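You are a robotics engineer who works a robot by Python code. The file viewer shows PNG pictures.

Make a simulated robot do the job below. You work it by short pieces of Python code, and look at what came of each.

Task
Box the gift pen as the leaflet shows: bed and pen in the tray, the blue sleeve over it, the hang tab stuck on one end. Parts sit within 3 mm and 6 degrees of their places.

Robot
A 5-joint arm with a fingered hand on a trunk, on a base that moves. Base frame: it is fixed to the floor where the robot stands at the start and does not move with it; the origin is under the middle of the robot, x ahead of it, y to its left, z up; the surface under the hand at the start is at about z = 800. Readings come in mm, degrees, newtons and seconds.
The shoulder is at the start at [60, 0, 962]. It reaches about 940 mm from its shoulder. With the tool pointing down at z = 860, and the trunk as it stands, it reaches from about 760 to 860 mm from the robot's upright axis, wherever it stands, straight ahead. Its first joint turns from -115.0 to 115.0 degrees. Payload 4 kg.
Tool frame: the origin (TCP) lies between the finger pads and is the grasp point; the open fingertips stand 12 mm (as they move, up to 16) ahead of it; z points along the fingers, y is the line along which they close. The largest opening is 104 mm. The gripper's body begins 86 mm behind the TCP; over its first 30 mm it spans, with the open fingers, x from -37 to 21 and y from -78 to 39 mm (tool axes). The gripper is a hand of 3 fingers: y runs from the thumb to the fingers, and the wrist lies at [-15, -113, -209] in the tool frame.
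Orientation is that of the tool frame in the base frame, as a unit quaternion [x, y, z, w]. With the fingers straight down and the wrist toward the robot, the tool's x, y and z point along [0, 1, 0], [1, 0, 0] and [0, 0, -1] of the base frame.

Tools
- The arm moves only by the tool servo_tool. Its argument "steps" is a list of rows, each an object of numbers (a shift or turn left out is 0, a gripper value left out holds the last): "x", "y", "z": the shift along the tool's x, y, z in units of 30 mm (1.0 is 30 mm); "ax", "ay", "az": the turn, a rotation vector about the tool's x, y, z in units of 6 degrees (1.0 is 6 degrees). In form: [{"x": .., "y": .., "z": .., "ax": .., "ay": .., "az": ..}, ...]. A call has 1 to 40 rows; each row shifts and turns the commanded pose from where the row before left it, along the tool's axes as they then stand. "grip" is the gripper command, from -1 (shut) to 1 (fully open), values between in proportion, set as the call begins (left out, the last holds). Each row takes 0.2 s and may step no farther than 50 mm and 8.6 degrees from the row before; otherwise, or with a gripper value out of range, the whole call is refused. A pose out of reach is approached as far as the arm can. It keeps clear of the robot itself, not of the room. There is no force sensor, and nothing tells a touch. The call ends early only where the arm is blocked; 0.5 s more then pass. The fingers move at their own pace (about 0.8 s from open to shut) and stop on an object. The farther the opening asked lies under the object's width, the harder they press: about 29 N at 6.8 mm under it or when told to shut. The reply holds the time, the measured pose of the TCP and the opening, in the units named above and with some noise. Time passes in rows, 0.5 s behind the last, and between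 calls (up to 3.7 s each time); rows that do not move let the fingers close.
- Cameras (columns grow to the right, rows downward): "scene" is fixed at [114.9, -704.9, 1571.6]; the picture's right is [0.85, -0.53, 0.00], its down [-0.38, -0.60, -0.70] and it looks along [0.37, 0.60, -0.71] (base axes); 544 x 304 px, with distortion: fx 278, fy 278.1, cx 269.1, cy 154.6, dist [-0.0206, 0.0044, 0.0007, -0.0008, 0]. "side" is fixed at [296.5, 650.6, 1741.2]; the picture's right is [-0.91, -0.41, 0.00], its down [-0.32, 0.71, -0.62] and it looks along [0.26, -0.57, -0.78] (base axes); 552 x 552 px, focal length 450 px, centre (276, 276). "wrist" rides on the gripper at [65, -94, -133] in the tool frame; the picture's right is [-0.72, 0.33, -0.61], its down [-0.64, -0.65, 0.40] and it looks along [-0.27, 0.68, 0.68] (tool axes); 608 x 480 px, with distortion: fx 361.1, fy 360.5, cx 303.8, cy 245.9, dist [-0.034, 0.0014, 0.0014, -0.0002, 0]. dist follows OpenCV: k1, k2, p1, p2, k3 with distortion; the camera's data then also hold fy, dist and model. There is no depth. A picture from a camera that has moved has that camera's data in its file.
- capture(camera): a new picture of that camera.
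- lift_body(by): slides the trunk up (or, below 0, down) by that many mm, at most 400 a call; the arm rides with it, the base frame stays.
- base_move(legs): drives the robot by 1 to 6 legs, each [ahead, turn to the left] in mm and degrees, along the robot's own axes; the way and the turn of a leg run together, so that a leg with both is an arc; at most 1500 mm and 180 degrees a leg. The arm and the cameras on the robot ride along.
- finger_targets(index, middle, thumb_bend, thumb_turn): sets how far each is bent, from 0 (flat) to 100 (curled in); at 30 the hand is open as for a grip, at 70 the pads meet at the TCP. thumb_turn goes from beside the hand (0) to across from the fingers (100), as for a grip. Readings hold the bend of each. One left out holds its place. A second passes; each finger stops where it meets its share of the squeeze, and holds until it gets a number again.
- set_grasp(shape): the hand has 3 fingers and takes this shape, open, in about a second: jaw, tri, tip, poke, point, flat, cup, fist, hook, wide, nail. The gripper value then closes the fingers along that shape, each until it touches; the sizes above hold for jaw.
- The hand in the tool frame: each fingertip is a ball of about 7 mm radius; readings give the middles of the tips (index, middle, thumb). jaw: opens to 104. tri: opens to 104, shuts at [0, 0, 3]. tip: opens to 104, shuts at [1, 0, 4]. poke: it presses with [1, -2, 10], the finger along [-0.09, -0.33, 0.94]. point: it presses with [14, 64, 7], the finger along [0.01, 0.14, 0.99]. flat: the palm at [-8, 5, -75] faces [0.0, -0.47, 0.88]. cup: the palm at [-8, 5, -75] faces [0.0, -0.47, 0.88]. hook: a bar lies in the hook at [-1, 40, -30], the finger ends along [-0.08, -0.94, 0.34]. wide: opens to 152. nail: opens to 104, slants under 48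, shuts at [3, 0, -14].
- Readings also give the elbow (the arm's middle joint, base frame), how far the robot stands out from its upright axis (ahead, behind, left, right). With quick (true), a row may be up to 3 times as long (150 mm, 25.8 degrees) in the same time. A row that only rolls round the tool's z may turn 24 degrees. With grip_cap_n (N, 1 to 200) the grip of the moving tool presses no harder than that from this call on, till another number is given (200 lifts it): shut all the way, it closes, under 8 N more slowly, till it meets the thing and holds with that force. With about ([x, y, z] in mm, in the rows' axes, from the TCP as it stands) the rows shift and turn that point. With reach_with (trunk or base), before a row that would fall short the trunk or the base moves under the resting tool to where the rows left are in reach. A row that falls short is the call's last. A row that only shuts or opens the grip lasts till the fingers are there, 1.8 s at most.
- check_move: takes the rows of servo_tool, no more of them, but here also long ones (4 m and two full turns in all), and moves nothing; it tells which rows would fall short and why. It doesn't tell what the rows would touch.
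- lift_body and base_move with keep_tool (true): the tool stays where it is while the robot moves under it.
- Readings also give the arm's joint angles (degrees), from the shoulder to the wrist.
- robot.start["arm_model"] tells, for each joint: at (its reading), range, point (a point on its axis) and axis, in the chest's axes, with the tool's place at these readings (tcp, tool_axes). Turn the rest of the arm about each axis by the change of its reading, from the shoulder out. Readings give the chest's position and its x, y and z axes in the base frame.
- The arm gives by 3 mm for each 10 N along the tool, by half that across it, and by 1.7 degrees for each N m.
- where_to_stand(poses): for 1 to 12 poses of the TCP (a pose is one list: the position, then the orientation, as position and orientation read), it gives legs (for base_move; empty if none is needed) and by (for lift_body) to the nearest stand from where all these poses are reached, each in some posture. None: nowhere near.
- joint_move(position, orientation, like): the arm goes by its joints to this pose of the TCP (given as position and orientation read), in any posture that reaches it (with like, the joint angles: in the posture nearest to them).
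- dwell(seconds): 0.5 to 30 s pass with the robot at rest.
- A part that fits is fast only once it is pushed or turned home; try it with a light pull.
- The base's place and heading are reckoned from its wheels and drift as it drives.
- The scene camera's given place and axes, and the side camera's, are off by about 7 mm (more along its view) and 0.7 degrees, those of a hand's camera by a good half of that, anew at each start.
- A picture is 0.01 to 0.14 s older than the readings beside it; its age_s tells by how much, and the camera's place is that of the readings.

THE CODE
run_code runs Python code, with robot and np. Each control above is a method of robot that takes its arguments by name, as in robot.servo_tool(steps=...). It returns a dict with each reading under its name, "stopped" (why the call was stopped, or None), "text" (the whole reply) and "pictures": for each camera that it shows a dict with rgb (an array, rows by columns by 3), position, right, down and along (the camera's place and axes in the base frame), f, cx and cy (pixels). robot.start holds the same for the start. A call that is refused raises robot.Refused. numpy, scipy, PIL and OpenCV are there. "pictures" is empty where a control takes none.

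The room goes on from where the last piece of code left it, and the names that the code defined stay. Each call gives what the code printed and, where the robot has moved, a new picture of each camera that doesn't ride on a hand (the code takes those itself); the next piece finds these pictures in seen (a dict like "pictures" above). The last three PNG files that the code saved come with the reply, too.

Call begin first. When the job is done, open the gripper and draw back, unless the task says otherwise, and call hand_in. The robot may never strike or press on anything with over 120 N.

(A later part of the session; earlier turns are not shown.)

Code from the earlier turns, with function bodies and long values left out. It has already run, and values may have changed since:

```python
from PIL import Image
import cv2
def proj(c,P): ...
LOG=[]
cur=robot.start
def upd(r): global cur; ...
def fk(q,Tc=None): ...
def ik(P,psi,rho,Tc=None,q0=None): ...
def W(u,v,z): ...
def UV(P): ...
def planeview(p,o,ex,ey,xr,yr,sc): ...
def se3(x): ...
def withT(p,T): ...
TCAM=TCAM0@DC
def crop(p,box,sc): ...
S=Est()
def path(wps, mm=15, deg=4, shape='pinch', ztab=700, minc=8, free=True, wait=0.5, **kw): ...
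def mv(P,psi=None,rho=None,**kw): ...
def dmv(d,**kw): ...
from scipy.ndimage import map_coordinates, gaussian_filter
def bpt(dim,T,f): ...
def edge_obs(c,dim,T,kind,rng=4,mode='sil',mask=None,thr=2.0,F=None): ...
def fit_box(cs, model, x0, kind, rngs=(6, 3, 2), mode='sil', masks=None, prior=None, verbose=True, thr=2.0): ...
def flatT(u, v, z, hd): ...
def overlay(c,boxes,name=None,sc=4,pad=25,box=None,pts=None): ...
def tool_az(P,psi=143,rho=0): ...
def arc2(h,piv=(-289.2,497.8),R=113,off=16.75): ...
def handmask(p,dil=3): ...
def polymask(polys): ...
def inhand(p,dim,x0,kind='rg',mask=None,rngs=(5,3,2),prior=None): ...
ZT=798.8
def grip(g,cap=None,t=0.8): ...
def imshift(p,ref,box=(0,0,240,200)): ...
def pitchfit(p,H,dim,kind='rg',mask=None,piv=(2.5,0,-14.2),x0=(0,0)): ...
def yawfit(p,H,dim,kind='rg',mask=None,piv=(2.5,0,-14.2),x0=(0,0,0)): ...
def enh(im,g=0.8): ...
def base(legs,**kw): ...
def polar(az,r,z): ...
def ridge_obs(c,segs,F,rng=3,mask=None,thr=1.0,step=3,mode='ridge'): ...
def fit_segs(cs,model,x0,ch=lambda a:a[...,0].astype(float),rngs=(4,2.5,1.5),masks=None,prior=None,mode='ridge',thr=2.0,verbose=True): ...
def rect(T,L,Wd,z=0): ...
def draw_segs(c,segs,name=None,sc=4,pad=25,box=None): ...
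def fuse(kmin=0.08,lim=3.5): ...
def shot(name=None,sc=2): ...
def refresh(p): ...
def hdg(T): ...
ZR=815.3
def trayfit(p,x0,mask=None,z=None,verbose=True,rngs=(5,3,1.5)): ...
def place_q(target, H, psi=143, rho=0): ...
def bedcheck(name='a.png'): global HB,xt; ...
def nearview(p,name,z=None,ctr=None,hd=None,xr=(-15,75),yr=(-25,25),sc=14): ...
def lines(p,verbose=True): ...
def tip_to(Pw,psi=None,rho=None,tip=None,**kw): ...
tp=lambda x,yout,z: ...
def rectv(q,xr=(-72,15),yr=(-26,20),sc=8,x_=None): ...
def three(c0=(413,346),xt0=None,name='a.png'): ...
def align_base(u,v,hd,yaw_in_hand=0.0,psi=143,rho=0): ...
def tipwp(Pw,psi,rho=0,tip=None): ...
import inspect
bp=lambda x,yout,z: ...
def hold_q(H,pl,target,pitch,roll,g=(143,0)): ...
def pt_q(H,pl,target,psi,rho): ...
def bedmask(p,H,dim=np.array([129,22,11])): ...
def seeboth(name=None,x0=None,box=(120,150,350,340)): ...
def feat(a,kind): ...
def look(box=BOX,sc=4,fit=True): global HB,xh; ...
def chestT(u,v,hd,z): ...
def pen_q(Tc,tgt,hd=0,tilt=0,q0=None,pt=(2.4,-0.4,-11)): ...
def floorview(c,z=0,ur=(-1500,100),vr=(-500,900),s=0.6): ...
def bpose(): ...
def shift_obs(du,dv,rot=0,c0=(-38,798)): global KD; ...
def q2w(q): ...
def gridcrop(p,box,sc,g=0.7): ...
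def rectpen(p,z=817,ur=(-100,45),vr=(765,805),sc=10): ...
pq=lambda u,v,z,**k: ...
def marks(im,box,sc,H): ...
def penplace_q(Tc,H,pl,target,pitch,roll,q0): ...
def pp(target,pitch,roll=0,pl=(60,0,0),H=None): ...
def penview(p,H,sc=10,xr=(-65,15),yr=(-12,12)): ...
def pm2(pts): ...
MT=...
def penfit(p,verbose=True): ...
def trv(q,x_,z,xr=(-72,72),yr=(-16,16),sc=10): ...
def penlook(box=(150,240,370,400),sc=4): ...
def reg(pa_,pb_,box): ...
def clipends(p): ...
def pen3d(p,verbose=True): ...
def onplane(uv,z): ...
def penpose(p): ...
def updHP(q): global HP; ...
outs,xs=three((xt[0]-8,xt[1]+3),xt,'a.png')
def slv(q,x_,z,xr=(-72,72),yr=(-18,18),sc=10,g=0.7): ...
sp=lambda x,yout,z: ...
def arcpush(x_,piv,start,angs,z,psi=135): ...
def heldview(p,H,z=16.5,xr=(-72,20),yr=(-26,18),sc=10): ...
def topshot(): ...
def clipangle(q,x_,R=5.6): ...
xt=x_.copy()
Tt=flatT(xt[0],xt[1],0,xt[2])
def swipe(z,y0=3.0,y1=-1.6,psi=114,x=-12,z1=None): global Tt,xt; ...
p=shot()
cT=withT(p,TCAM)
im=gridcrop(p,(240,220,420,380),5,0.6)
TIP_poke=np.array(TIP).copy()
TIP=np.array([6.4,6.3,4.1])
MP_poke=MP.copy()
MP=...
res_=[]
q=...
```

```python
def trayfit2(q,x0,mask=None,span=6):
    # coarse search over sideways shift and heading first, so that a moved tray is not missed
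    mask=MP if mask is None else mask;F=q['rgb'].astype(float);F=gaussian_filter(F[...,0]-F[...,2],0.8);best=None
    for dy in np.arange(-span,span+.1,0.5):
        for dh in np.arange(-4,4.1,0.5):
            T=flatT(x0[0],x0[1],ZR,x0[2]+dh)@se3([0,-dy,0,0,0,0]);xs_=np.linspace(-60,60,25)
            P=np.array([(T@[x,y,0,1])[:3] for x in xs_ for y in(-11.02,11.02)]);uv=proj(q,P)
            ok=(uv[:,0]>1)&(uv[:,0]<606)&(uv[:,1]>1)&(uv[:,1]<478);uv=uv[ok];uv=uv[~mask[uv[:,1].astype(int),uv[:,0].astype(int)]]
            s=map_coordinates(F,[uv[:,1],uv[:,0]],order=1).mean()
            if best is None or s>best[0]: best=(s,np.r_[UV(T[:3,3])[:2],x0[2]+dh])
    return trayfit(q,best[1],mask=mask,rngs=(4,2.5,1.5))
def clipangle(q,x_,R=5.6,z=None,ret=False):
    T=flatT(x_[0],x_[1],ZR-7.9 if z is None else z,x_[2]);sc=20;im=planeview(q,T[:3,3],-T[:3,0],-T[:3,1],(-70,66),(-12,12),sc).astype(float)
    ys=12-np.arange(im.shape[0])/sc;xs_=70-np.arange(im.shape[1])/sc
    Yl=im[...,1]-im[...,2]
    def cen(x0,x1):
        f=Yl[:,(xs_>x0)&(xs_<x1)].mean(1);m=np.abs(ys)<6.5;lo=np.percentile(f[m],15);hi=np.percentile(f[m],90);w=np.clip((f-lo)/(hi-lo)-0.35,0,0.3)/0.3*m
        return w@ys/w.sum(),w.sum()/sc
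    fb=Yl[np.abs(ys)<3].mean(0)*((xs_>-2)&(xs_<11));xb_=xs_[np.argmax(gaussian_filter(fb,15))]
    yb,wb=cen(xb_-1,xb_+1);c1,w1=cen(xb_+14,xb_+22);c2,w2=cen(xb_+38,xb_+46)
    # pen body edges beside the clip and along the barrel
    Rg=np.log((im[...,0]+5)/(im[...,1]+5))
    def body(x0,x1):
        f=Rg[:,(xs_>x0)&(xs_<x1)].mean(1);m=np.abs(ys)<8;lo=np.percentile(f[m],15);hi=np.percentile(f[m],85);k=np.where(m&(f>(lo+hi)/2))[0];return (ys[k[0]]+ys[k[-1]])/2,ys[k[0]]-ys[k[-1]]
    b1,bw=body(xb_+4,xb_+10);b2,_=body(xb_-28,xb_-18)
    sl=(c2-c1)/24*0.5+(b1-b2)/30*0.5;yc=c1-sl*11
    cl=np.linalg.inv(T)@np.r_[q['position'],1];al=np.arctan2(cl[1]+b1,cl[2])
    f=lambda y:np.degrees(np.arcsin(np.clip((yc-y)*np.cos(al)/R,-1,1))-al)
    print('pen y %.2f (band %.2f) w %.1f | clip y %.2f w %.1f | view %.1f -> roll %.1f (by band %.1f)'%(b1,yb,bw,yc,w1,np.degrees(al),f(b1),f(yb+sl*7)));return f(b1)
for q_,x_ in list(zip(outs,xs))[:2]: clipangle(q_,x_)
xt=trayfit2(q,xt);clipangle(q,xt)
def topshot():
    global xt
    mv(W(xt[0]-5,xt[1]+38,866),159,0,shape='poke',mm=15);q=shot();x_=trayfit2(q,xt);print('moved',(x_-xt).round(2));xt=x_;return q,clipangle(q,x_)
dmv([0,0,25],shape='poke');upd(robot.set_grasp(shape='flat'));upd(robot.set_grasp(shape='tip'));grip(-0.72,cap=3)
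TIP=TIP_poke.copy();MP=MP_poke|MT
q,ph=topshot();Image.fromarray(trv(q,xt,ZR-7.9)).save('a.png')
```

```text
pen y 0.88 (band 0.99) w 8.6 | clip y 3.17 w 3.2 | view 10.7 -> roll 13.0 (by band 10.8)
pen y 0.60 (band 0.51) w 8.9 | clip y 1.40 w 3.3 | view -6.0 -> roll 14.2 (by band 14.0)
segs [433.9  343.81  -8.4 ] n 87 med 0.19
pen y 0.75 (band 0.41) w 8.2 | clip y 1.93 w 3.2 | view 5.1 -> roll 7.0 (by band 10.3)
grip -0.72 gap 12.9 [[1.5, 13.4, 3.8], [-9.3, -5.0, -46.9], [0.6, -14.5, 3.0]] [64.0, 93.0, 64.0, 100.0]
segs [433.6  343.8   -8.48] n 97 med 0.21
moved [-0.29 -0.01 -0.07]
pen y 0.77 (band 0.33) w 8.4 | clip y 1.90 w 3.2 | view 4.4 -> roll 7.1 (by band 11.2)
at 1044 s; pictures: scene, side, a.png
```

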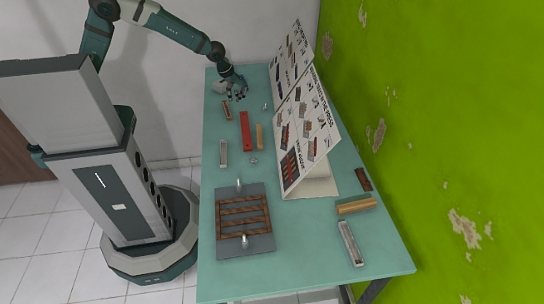

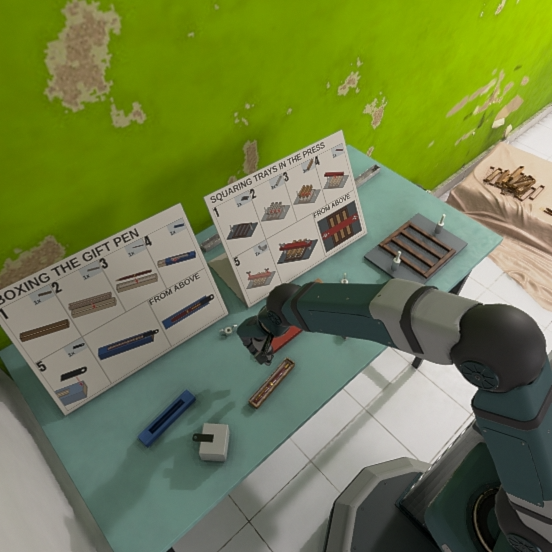

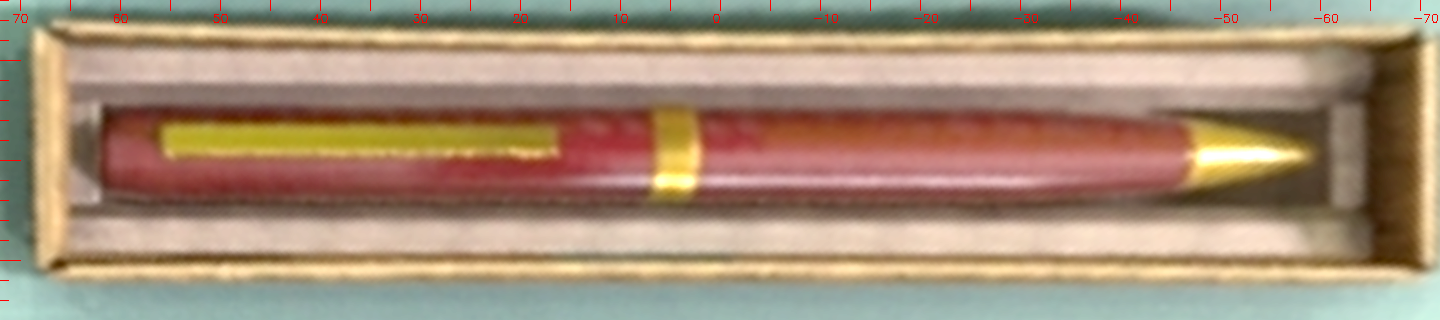

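```python
upd(robot.finger_targets(index=66,middle=100,thumb_bend=66,thumb_turn=100));upd(robot.dwell(seconds=0.8));print(cur['bend'],cur['fingertips'],cur['finger_gap'])
p=shot();cT=withT(p,TCAM)
def tipsim(p):
    im=gridcrop(p,(240,250,360,385),6,0.6)
    for pl in (cur['fingertips'][0],cur['fingertips'][2]):
        u=proj(cT,[pl])[0];rr_=7*361/np.linalg.norm(np.array(pl)-cT['position']);cv2.circle(im,(int((u[0]+.5-240)*6),int((u[1]+.5-250)*6)),int(rr_*6),(255,0,0),1)
    return im
i1=tipsim(p)
upd(robot.finger_targets(index=68.5));upd(robot.dwell(seconds=0.5));print(cur['bend'],cur['fingertips'],cur['finger_gap']);p2=shot();i2=tipsim(p2)
print(reg(p,p2,(285,280,315,305)))
upd(robot.finger_targets(index=62));upd(robot.finger_targets(index=66));upd(robot.dwell(seconds=0.5));print(cur['bend'],cur['fingertips'],cur['finger_gap']);p3=shot();print(reg(p,p3,(285,280,315,305)))
Image.fromarray(np.hstack([i1,i2])).save('a.png')
```

```text
[65.0, 98.0, 66.0, 100.0] [[5.8, 12.6, 4.1], [-10.1, -5.4, -53.5], [0.2, -14.5, 3.1]] 11.6
[66.0, 100.0, 66.0, 100.0] [[6.2, 10.9, 3.8], [-10.2, -7.5, -56.8], [0.1, -13.2, 2.8]] 10.0
[-2.25  2.38  0.99]
[65.0, 100.0, 66.0, 100.0] [[6.1, 12.6, 4.5], [-10.2, -7.5, -56.8], [0.1, -13.2, 2.8]] 11.7
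[-0.62 -1.    0.99]
at 1050 s; pictures: scene, side, a.png
```

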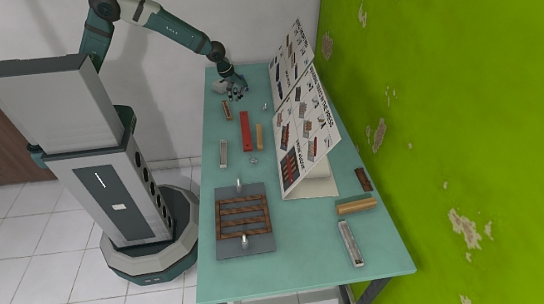

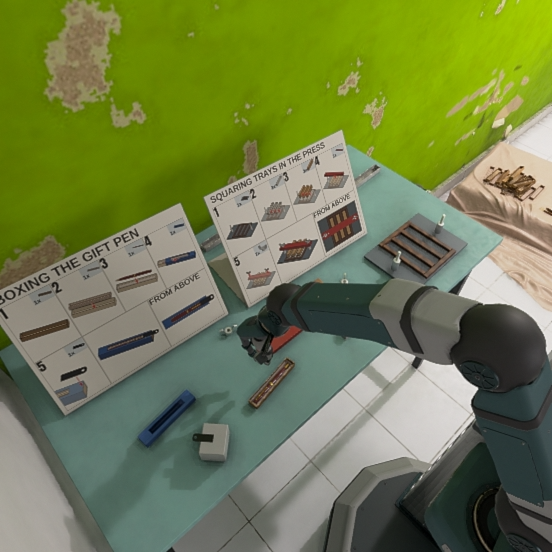

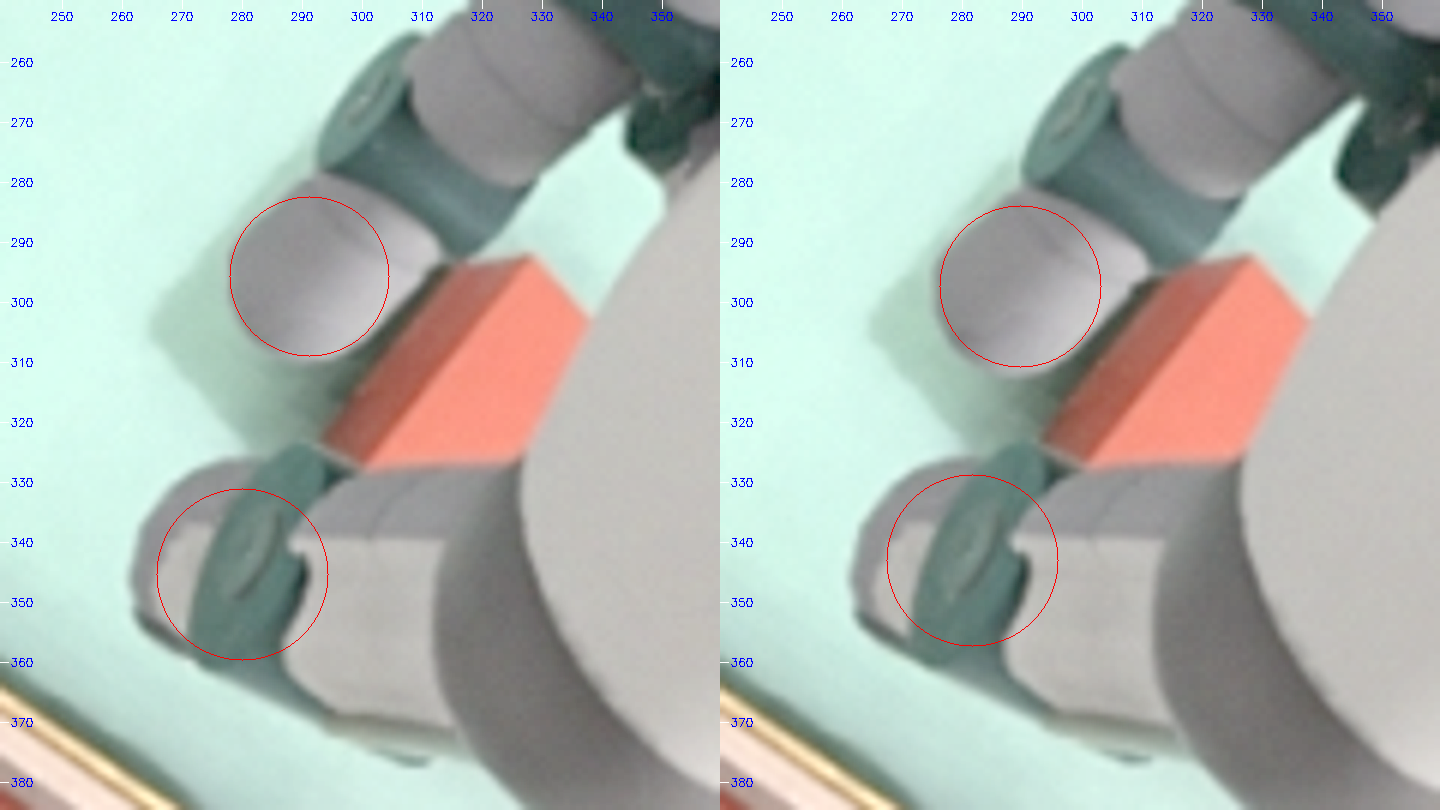

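```python
upd(robot.finger_targets(thumb_bend=69));upd(robot.dwell(seconds=0.5));print(cur['bend'],cur['fingertips'],cur['finger_gap'])
def stroke(dI,z=819.2,psi=119.5,x=-12):
    global Tt
    Tt=flatT(xt[0],xt[1],0,xt[2]);ft=np.array(cur['fingertips']);ti=np.array([6.0,ft[0,1],4.2]);th=np.array([0.2,ft[2,1],3.0])
    P,_,_=tipwp(tp(x,0,z),psi,0,ti);T=fk(ik(P,psi,0,S.Tc,S.q)[0],S.Tc);rel=np.linalg.inv(Tt)@T@np.r_[th,1]
    y=-20.5+rel[1];print('index y %.1f thumb z %.1f'%(y,rel[2]-ZT))
    assert -0.5<y<3.2
    mv(W(xt[0]-10,xt[1]+10,860),135,0,shape='poke',wait=0)
    tip_to(tp(x,y-1.5,836),psi,0,tip=ti,shape='poke',deg=4)
    path([tipwp(tp(x,y-1.5,z+2.5),psi,0,ti)],mm=2.5,shape='poke',wait=0)
    path([tipwp(tp(x,y,z+1.2),psi,0,ti),tipwp(tp(x,y,z),psi,0,ti)],mm=0.8,shape='poke',free=False);s0=shot();print(cur['fingertips'][::2])
    upd(robot.finger_targets(index=66+dI));upd(robot.dwell(seconds=0.5));s1=shot();print(cur['bend'],cur['fingertips'][::2])
    path([tipwp(tp(x,y,z+4),psi,0,ti),tipwp(tp(x,y-1,z+15),psi,0,ti),tipwp(tp(x,y,850),psi+8,0,ti)],mm=2,shape='poke',wait=0)
    upd(robot.finger_targets(index=62));upd(robot.finger_targets(index=66))
    q,ph=topshot();Image.fromarray(trv(q,xt,ZR-7.9)).save('a.png')
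    Image.fromarray(np.hstack([enh(crop(s_,(140,200,340,370),4)) for s_ in (s0,s1)])).save('b.png');return q,ph
q,ph=stroke(4)
```

```text
[65.0, 100.0, 68.0, 100.0] [[6.1, 12.6, 4.5], [-10.2, -7.5, -56.8], [0.0, -8.8, 2.7]] 8.0
index y -0.2 thumb z 13.0
[[6.1, 12.6, 4.5], [0.0, -8.8, 2.7]]
[66.0, 100.0, 68.0, 100.0] [[6.2, 10.4, 4.7], [0.0, -8.8, 2.7]]
segs [432.91 343.07  -8.36] n 99 med 0.18
moved [-0.69 -0.73  0.12]
pen y 1.05 (band 0.82) w 8.4 | clip y 2.70 w 3.3 | view 4.3 -> roll 12.8 (by band 15.0)
at 1068 s; pictures: scene, side, a.png, b.png
```

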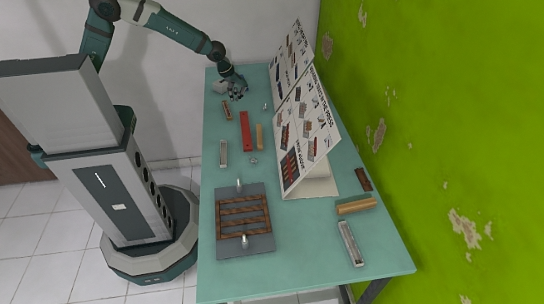

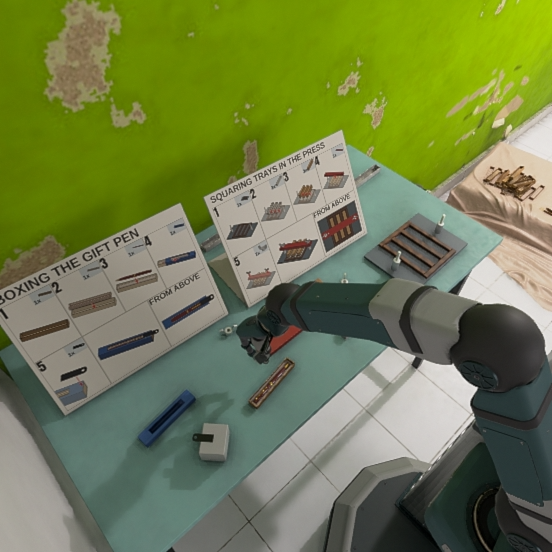

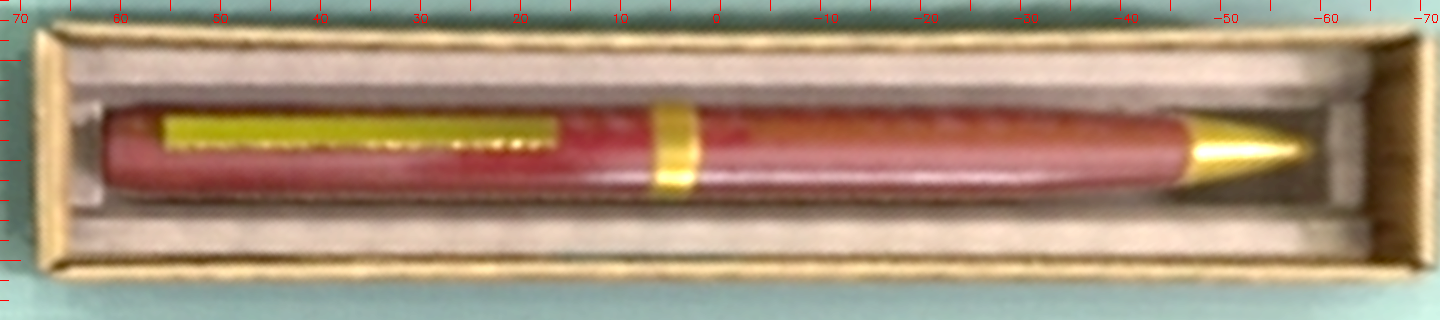

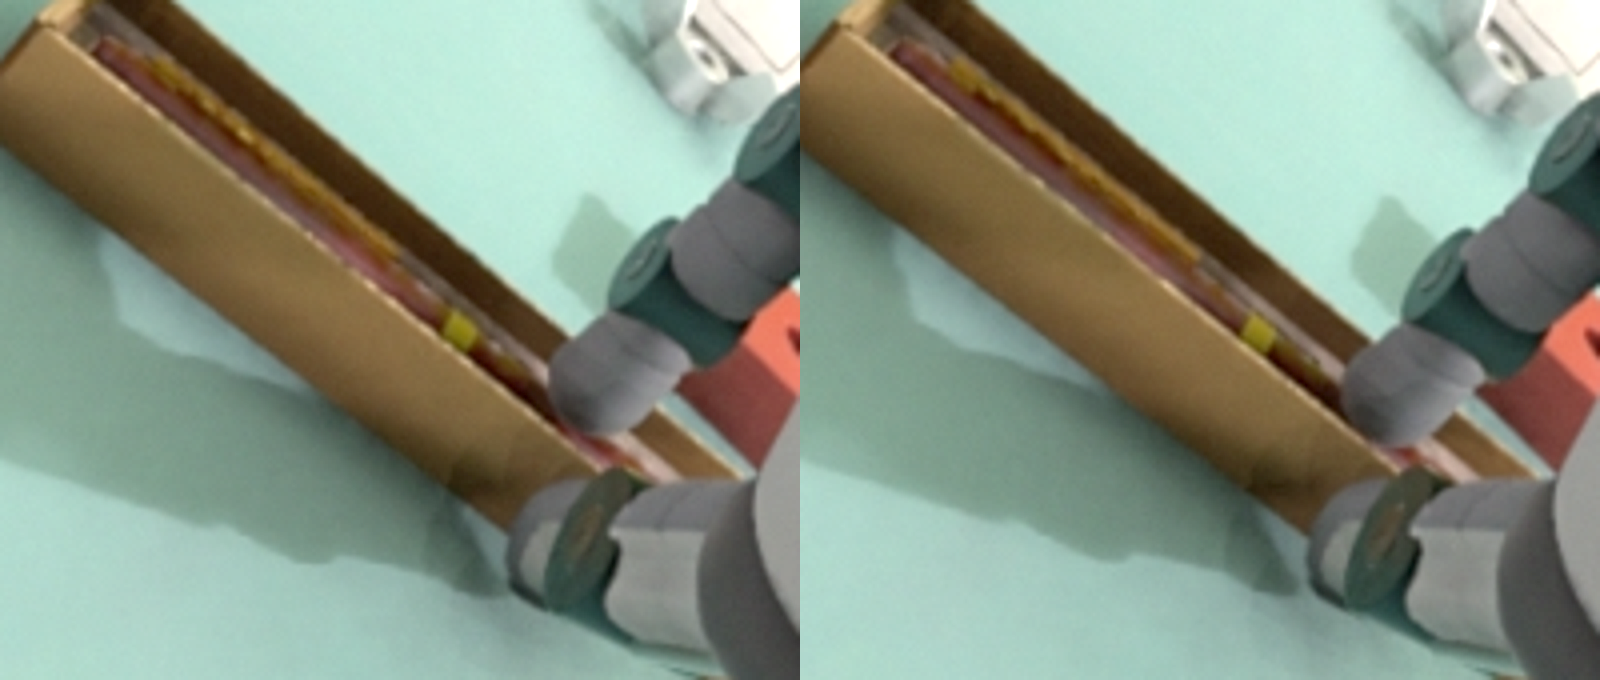

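```python
upd(robot.finger_targets(thumb_bend=62));upd(robot.finger_targets(thumb_bend=67));upd(robot.dwell(seconds=0.5));print(cur['bend'],cur['fingertips'],cur['finger_gap'])
def stroke(travel,z=819.4,psi=121.5,x=-12,steps=(4,5,6,7,8,9,10)):
    global Tt
    Tt=flatT(xt[0],xt[1],0,xt[2]);ft=np.array(cur['fingertips']);ti=np.array([6.0,ft[0,1],4.2]);th=np.array([0.2,ft[2,1],3.0])
    P,_,_=tipwp(tp(x,0,z),psi,0,ti);T=fk(ik(P,psi,0,S.Tc,S.q)[0],S.Tc);rel=np.linalg.inv(Tt)@T@np.r_[th,1]
    y=min(-20.3+rel[1],3.0);print('index y %.1f (wanted %.1f) thumb z %.1f'%(y,-20.3+rel[1],rel[2]-ZT))
    assert 0.5<y
    mv(W(xt[0]-10,xt[1]+10,860),135,0,shape='poke',wait=0)
    tip_to(tp(x,y-2,836),psi,0,tip=ti,shape='poke',deg=4)
    path([tipwp(tp(x,y-2,z+2.5),psi,0,ti)],mm=2.5,shape='poke',wait=0)
    path([tipwp(tp(x,y,z+1.2),psi,0,ti),tipwp(tp(x,y,z),psi,0,ti)],mm=0.8,shape='poke',free=False);s0=shot();print(cur['fingertips'][::2])
    for dI in steps:
        upd(robot.finger_targets(index=66+dI));s1=shot();rg=reg(s0,s1,(294,262,310,282));g_=cur['finger_gap'];print(dI,cur['bend'],cur['fingertips'][::2],g_,rg)
        if ti[1]-cur['fingertips'][0][1]>travel: break
    path([tipwp(tp(x,y,z+4),psi,0,ti),tipwp(tp(x,y,z+15),psi,0,ti),tipwp(tp(x,y,850),psi+8,0,ti)],mm=2,shape='poke',wait=0)
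    upd(robot.finger_targets(index=62));upd(robot.finger_targets(index=66))
    q,ph=topshot();Image.fromarray(trv(q,xt,ZR-7.9)).save('a.png')
    Image.fromarray(np.hstack([enh(crop(s_,(140,200,340,370),4)) for s_ in (s0,s1)])).save('b.png');return q,ph
q,ph=stroke(3.6,steps=(4,5,6,7))
```

```text
[67.0, 100.0, 66.0, 100.0] [[6.0, 12.3, 3.3], [-10.2, -7.5, -56.8], [-0.5, -11.0, 3.1]] 9.8
index y 2.0 (wanted 2.0) thumb z 13.2
[[6.0, 12.3, 3.3], [-0.5, -11.0, 3.1]]
4 [68.0, 100.0, 66.0, 100.0] [[5.7, 9.5, 4.4], [-0.5, -11.0, 3.1]] 8.8 [-2.25  2.12  0.98]
5 [68.0, 100.0, 66.0, 100.0] [[6.1, 8.6, 4.2], [-0.5, -11.0, 3.1]] 7.1 [-3.    6.5   0.99]
segs [433.9  341.83  -8.44] n 91 med 0.18
moved [ 0.98 -1.24 -0.08]
pen y 0.90 (band 0.69) w 8.3 | clip y 2.57 w 3.2 | view 4.1 -> roll 13.3 (by band 15.2)
at 1089 s; pictures: scene, side, a.png, b.png
```

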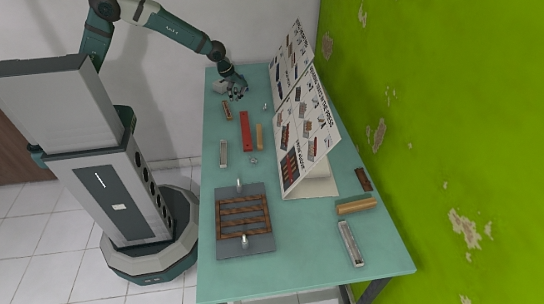

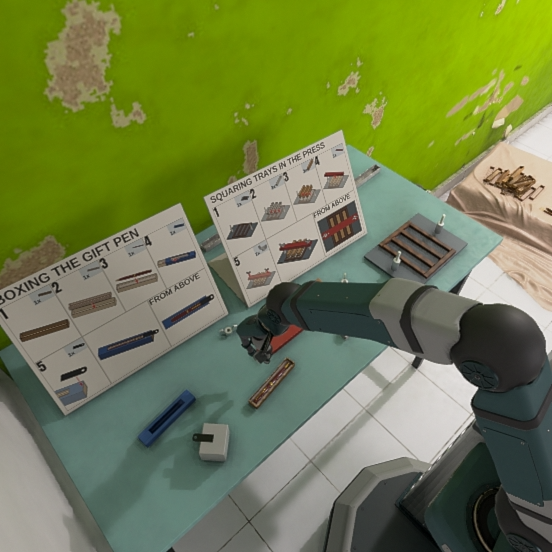

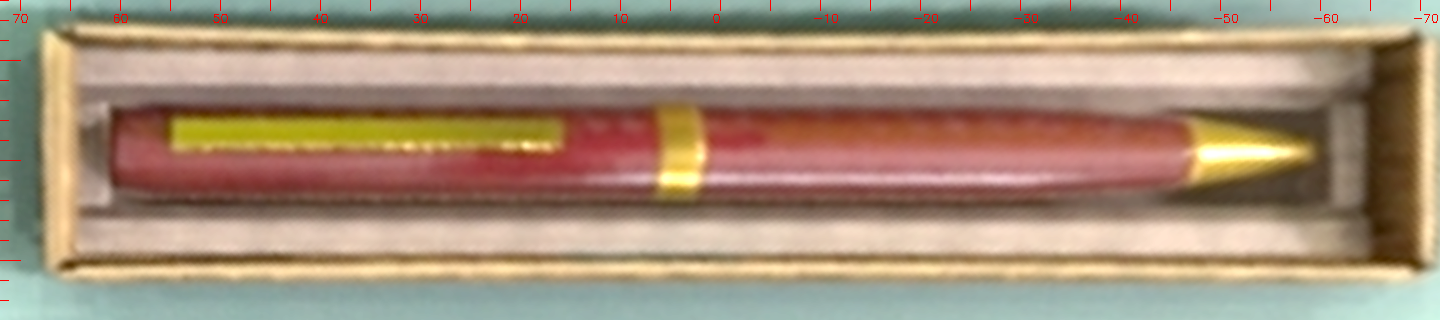

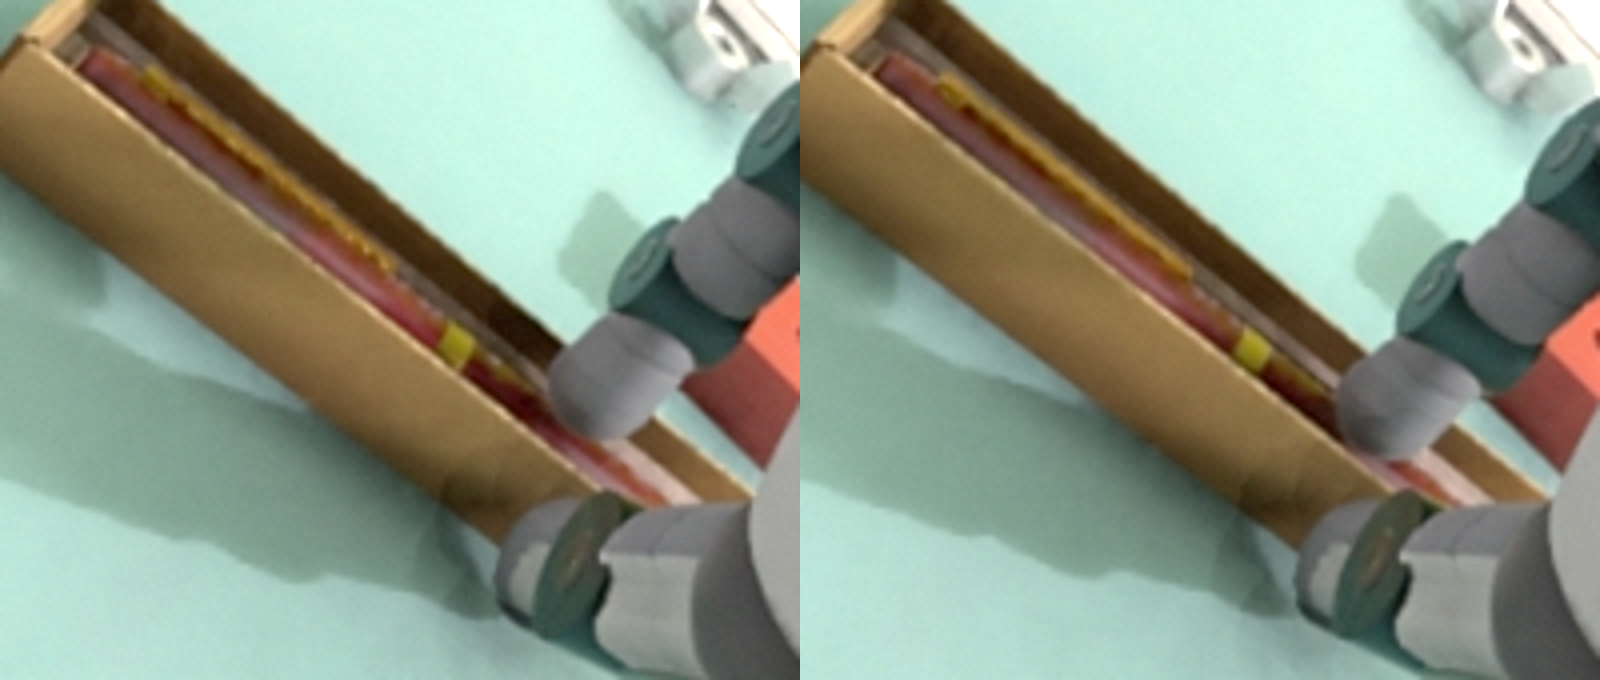

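```python
src=inspect.getsource(stroke).replace('-20.3','-18.4');exec(src)
upd(robot.finger_targets(thumb_bend=62));upd(robot.finger_targets(thumb_bend=68.5));upd(robot.dwell(seconds=0.5));print(cur['bend'],cur['fingertips'],cur['finger_gap'])
q,ph=stroke(4.4,steps=(4,5,6,7))
```

```text
[66.0, 100.0, 67.0, 100.0] [[5.3, 11.6, 4.3], [-10.2, -7.5, -56.8], [0.2, -11.3, 4.1]] 8.2
index y 3.0 (wanted 3.5) thumb z 13.3
[[5.3, 11.6, 4.3], [0.2, -11.3, 4.1]]
4 [67.0, 100.0, 67.0, 100.0] [[6.0, 10.1, 3.6], [0.2, -11.3, 4.1]] 7.0 [-1.5   3.38  0.99]
5 [69.0, 100.0, 67.0, 100.0] [[5.7, 8.2, 4.1], [0.2, -11.3, 4.1]] 5.1 [-2.62  5.5   0.98]
6 [69.0, 100.0, 67.0, 100.0] [[5.7, 8.2, 4.1], [0.2, -11.3, 4.1]] 5.2 [-2.88  5.88  0.98]
7 [69.0, 100.0, 67.0, 100.0] [[5.7, 8.2, 4.1], [0.2, -11.3, 4.1]] 5.2 [-3.    6.    0.98]
segs [434.4  342.24  -8.68] n 86 med 0.2
moved [ 0.51  0.41 -0.24]
pen y 0.48 (band 0.08) w 8.3 | clip y 2.04 w 3.2 | view 4.4 -> roll 11.8 (by band 15.6)
at 1111 s; pictures: scene, side, a.png, b.png
```

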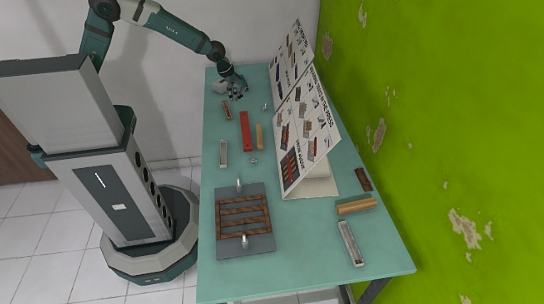

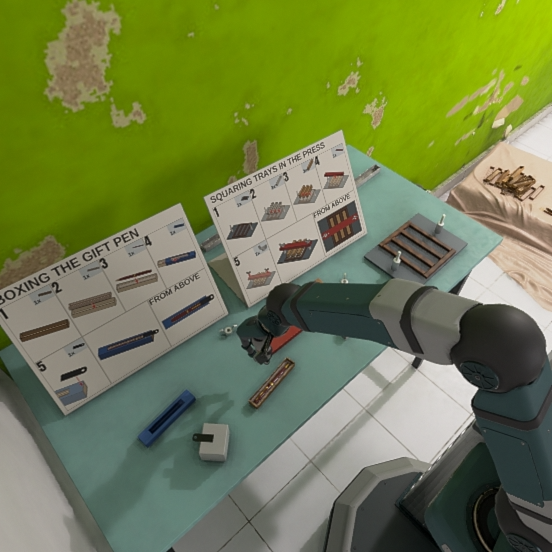

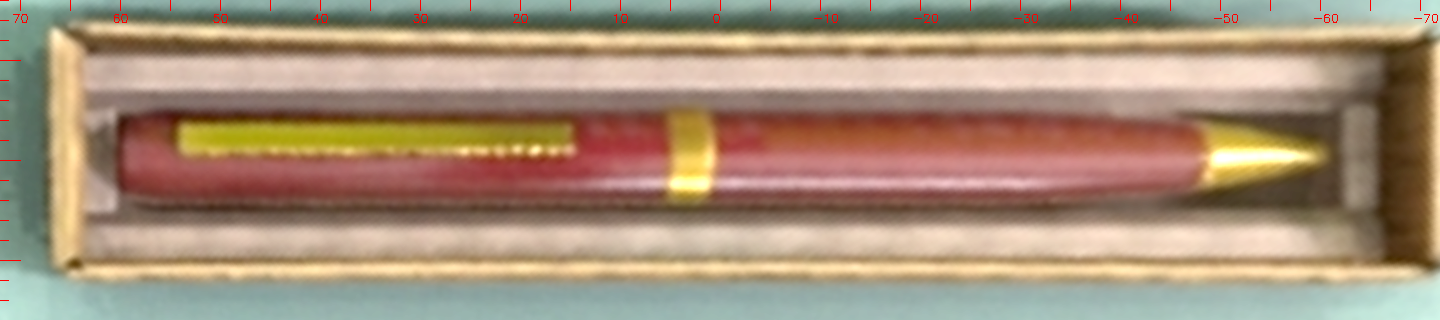

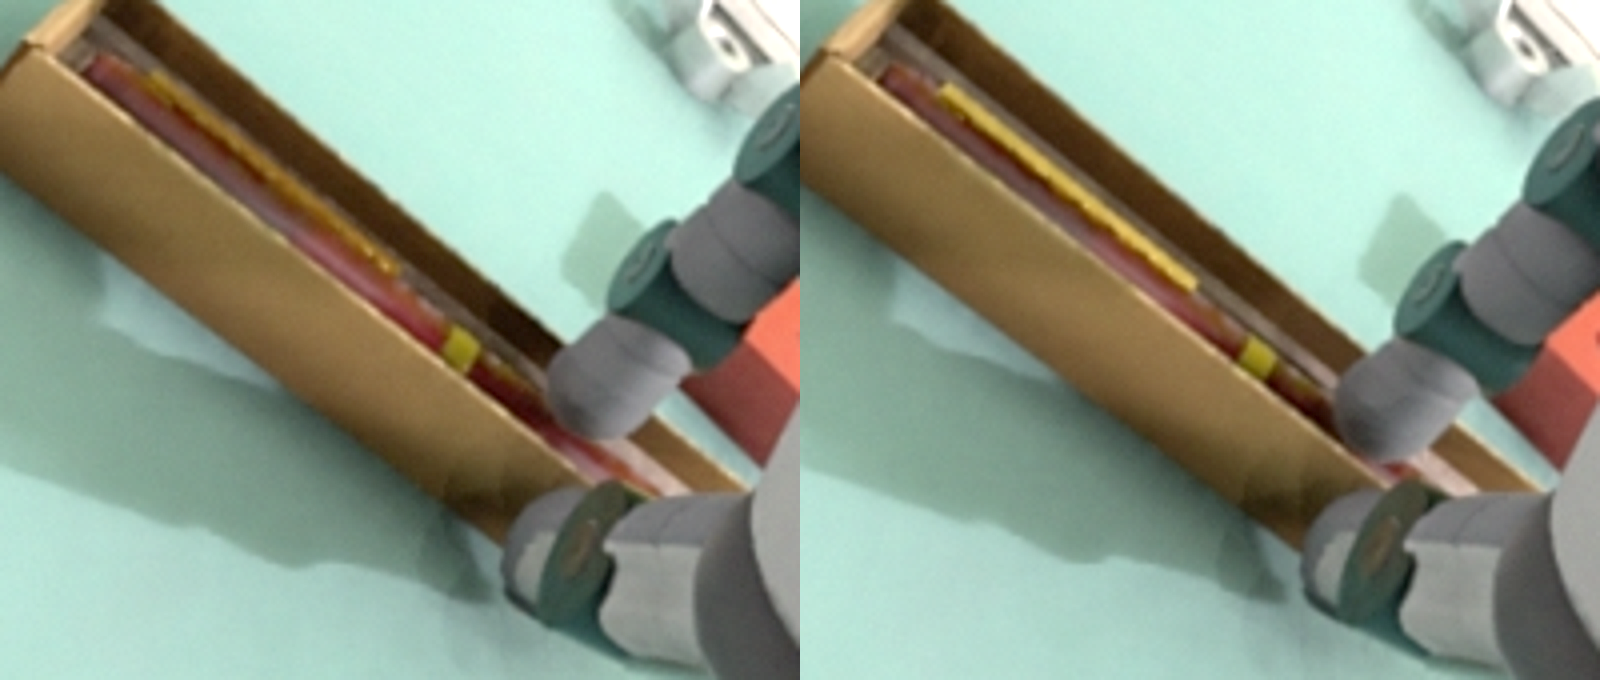

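```python
def stroke2(extra_px=2.2,z=819.4,psi=121.5,x=-12):
    global Tt
    Tt=flatT(xt[0],xt[1],0,xt[2]);ft=np.array(cur['fingertips']);ti=np.array([6.0,ft[0,1],4.2]);y=3.0
    mv(W(xt[0]-10,xt[1]+10,860),135,0,shape='poke',wait=0)
    tip_to(tp(x,y-2,836),psi,0,tip=ti,shape='poke',deg=4)
    path([tipwp(tp(x,y-2,z+2.5),psi,0,ti)],mm=2.5,shape='poke',wait=0)
    path([tipwp(tp(x,y,z+1.2),psi,0,ti),tipwp(tp(x,y,z),psi,0,ti)],mm=0.8,shape='poke',free=False);s0=shot();ss=[s0]
    for dI in(4,6,8): upd(robot.finger_targets(index=66+dI))
    s1=shot();ss.append(s1);print(cur['bend'],cur['fingertips'][::2],reg(s0,s1,(294,262,310,282)))
    for k in range(1,9):
        path([tipwp(tp(x,y,z+0.25*k),psi,0,ti)],mm=1,shape='poke',free=False,wait=0)
        upd(robot.finger_targets(index=74+0.1*k));s2=shot();rg=reg(s1,s2,(291,268,307,288));print(k,cur['finger_gap'],rg);ss.append(s2)
        if np.hypot(*rg[:2])>extra_px: break
    z+=0.25*k
    path([tipwp(tp(x,y,z+4),psi,0,ti),tipwp(tp(x,y,z+15),psi,0,ti),tipwp(tp(x,y,850),psi+8,0,ti)],mm=2,shape='poke',wait=0)
    upd(robot.finger_targets(index=62));upd(robot.finger_targets(index=66))
    q,ph=topshot();Image.fromarray(trv(q,xt,ZR-7.9)).save('a.png')
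    Image.fromarray(np.hstack([enh(crop(s_,(150,200,310,340),4)) for s_ in (s0,s1,s2)])).save('b.png');return q,ph
print(cur['fingertips']);q,ph=stroke2()
```

```text
[[7.0, 11.9, 4.6], [-10.2, -7.5, -56.8], [0.2, -11.3, 4.1]]
[68.0, 100.0, 67.0, 100.0] [[6.6, 9.0, 4.2], [0.2, -11.3, 4.1]] [-2.62  4.75  0.99]
1 7.0 [ 0.25 -0.88  0.99]
2 4.4 [-0.88  1.25  0.98]
3 3.8 [-0.88  1.    0.97]
4 4.4 [-0.88  1.12  0.97]
5 1.5 [-0.25  4.5   0.98]
segs [434.67 343.11 -10.31] n 101 med 0.27
moved [ 0.27  0.87 -1.63]
pen y 0.10 (band -0.22) w 8.2 | clip y 1.65 w 3.2 | view 3.9 -> roll 12.1 (by band 15.0)
at 1136 s; pictures: scene, side, a.png, b.png
```

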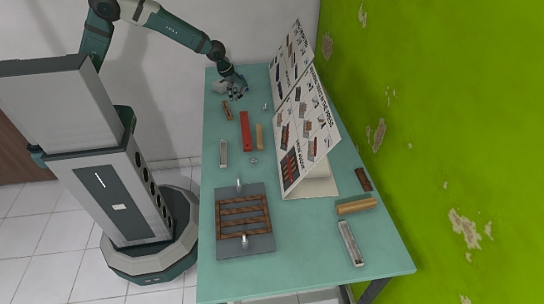

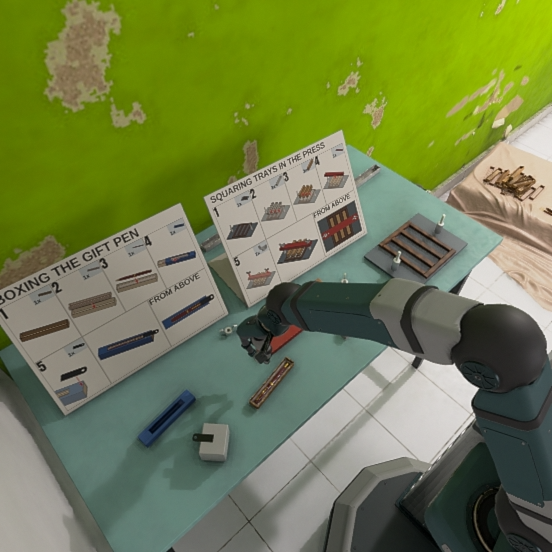

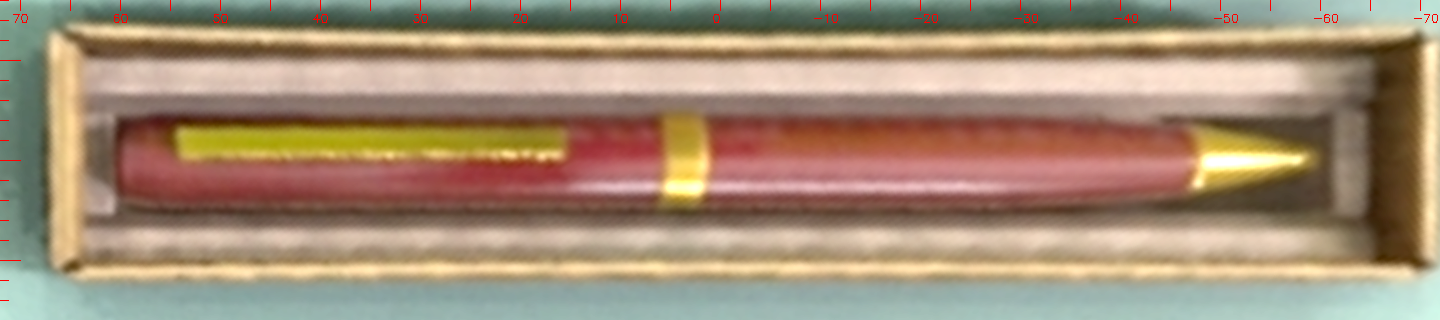

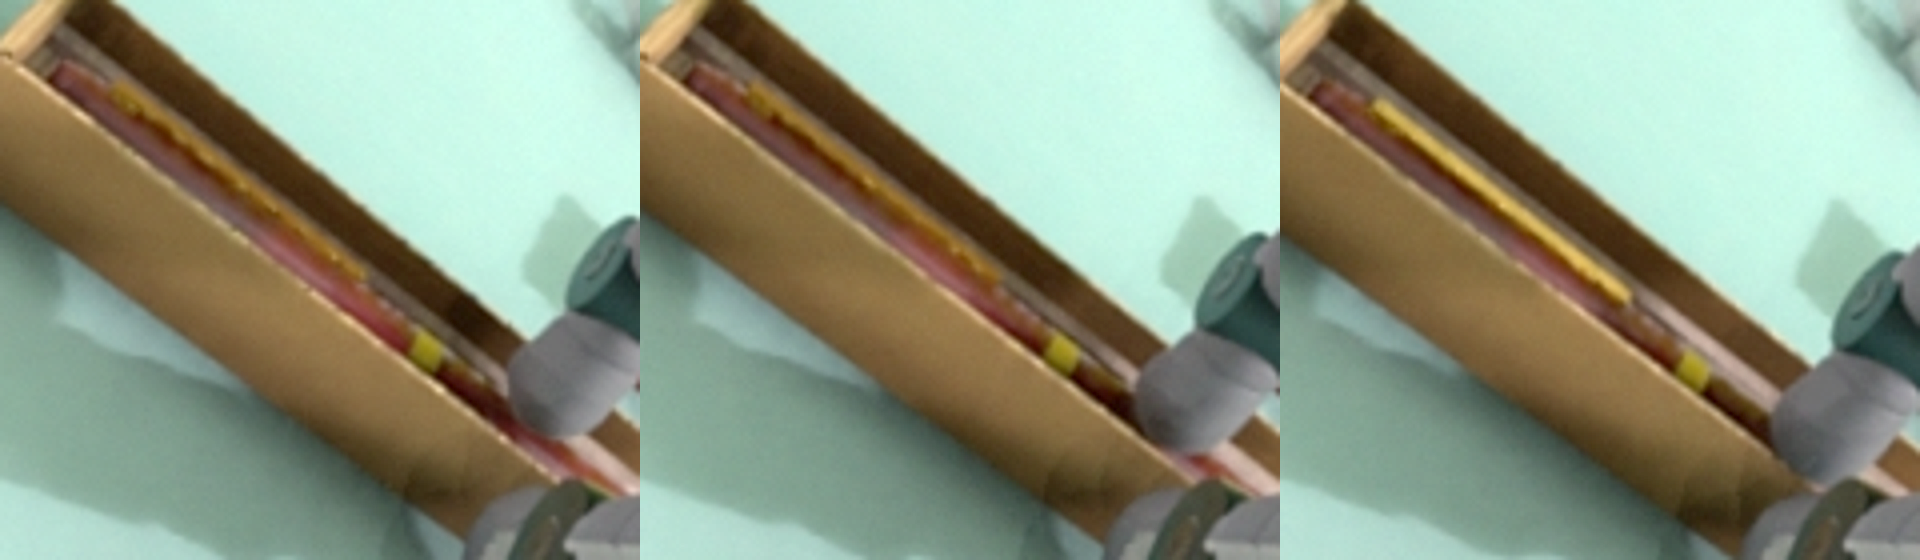

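```python
upd(robot.finger_targets(thumb_bend=62));upd(robot.finger_targets(thumb_bend=66.5));upd(robot.dwell(seconds=0.5));print(cur['bend'],cur['fingertips'],cur['finger_gap'])
def stroke3(x=28,y=4.6,z=819.2,psi=136,steps=(2.5,4,5.5,7)):
    global Tt
    Tt=flatT(xt[0],xt[1],0,xt[2]);ft=np.array(cur['fingertips']);ti=np.array([6.0,12.1,4.2]);th=np.array([0.2,ft[2,1],3.0])
    P,_,_=tipwp(tp(x,y,z),psi,0,ti);T=fk(ik(P,psi,0,S.Tc,S.q)[0],S.Tc);rel=np.linalg.inv(Tt)@T@np.r_[th,1];print('thumb y %.1f z-ZR %.1f'%(-rel[1],rel[2]-ZR))
    tip_to(tp(x,y-2,836),psi,0,tip=ti,shape='poke',deg=4)
    path([tipwp(tp(x,y-1.5,z+3),psi,0,ti)],mm=2.5,shape='poke',wait=0)
    path([tipwp(tp(x,y,z+1.5),psi,0,ti),tipwp(tp(x,y,z),psi,0,ti)],mm=0.8,shape='poke',free=False);s0=shot();ss=[s0];print(cur['fingertips'][::2])
    for dI in steps:
        upd(robot.finger_targets(index=66+dI));s1=shot();ss.append(s1);print(dI,cur['fingertips'][::2],cur['finger_gap'],reg(s0,s1,(294,262,310,282)))
    path([tipwp(tp(x,y,z+4),psi,0,ti),tipwp(tp(x,y,z+15),psi,0,ti),tipwp(tp(x,y,850),psi+8,0,ti)],mm=1.5,shape='poke',wait=0)
    Image.fromarray(np.vstack([trv(s_,xt,ZR-2,xr=(-72,0),yr=(-14,14)) for s_ in ss])).save('b.png')
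    upd(robot.finger_targets(index=62));upd(robot.finger_targets(index=66))
    q,ph=topshot();Image.fromarray(trv(q,xt,ZR-7.9)).save('a.png');return q,ph,ss
q,ph,ss=stroke3()
```

```text
[68.0, 100.0, 64.0, 100.0] [[5.8, 11.1, 3.3], [-10.2, -7.5, -56.8], [-0.7, -16.9, 2.8]] 12.7
thumb y -24.2 z-ZR 1.6
[[6.3, 10.7, 2.6], [0.1, -13.2, 2.9]]
2.5 [[5.3, 10.6, 2.8], [0.1, -13.2, 2.9]] 10.5 [ 1.75 -1.75  0.99]
4 [[4.6, 9.8, 2.3], [0.1, -13.2, 2.9]] 9.4 [ 1.12 -0.62  0.99]
5.5 [[4.6, 9.8, 2.3], [0.1, -13.2, 2.9]] 8.8 [0.88 0.12 0.99]
7 [[5.1, 9.0, 3.1], [0.1, -13.2, 2.9]] 8.4 [0.38 1.12 1.  ]
segs [434.46 340.33 -10.55] n 100 med 0.24
moved [-0.21 -2.78 -0.23]
pen y -0.08 (band -0.28) w 8.3 | clip y 1.41 w 3.3 | view 2.8 -> roll 12.5 (by band 14.3)
at 1158 s; pictures: scene, side, b.png, a.png
```

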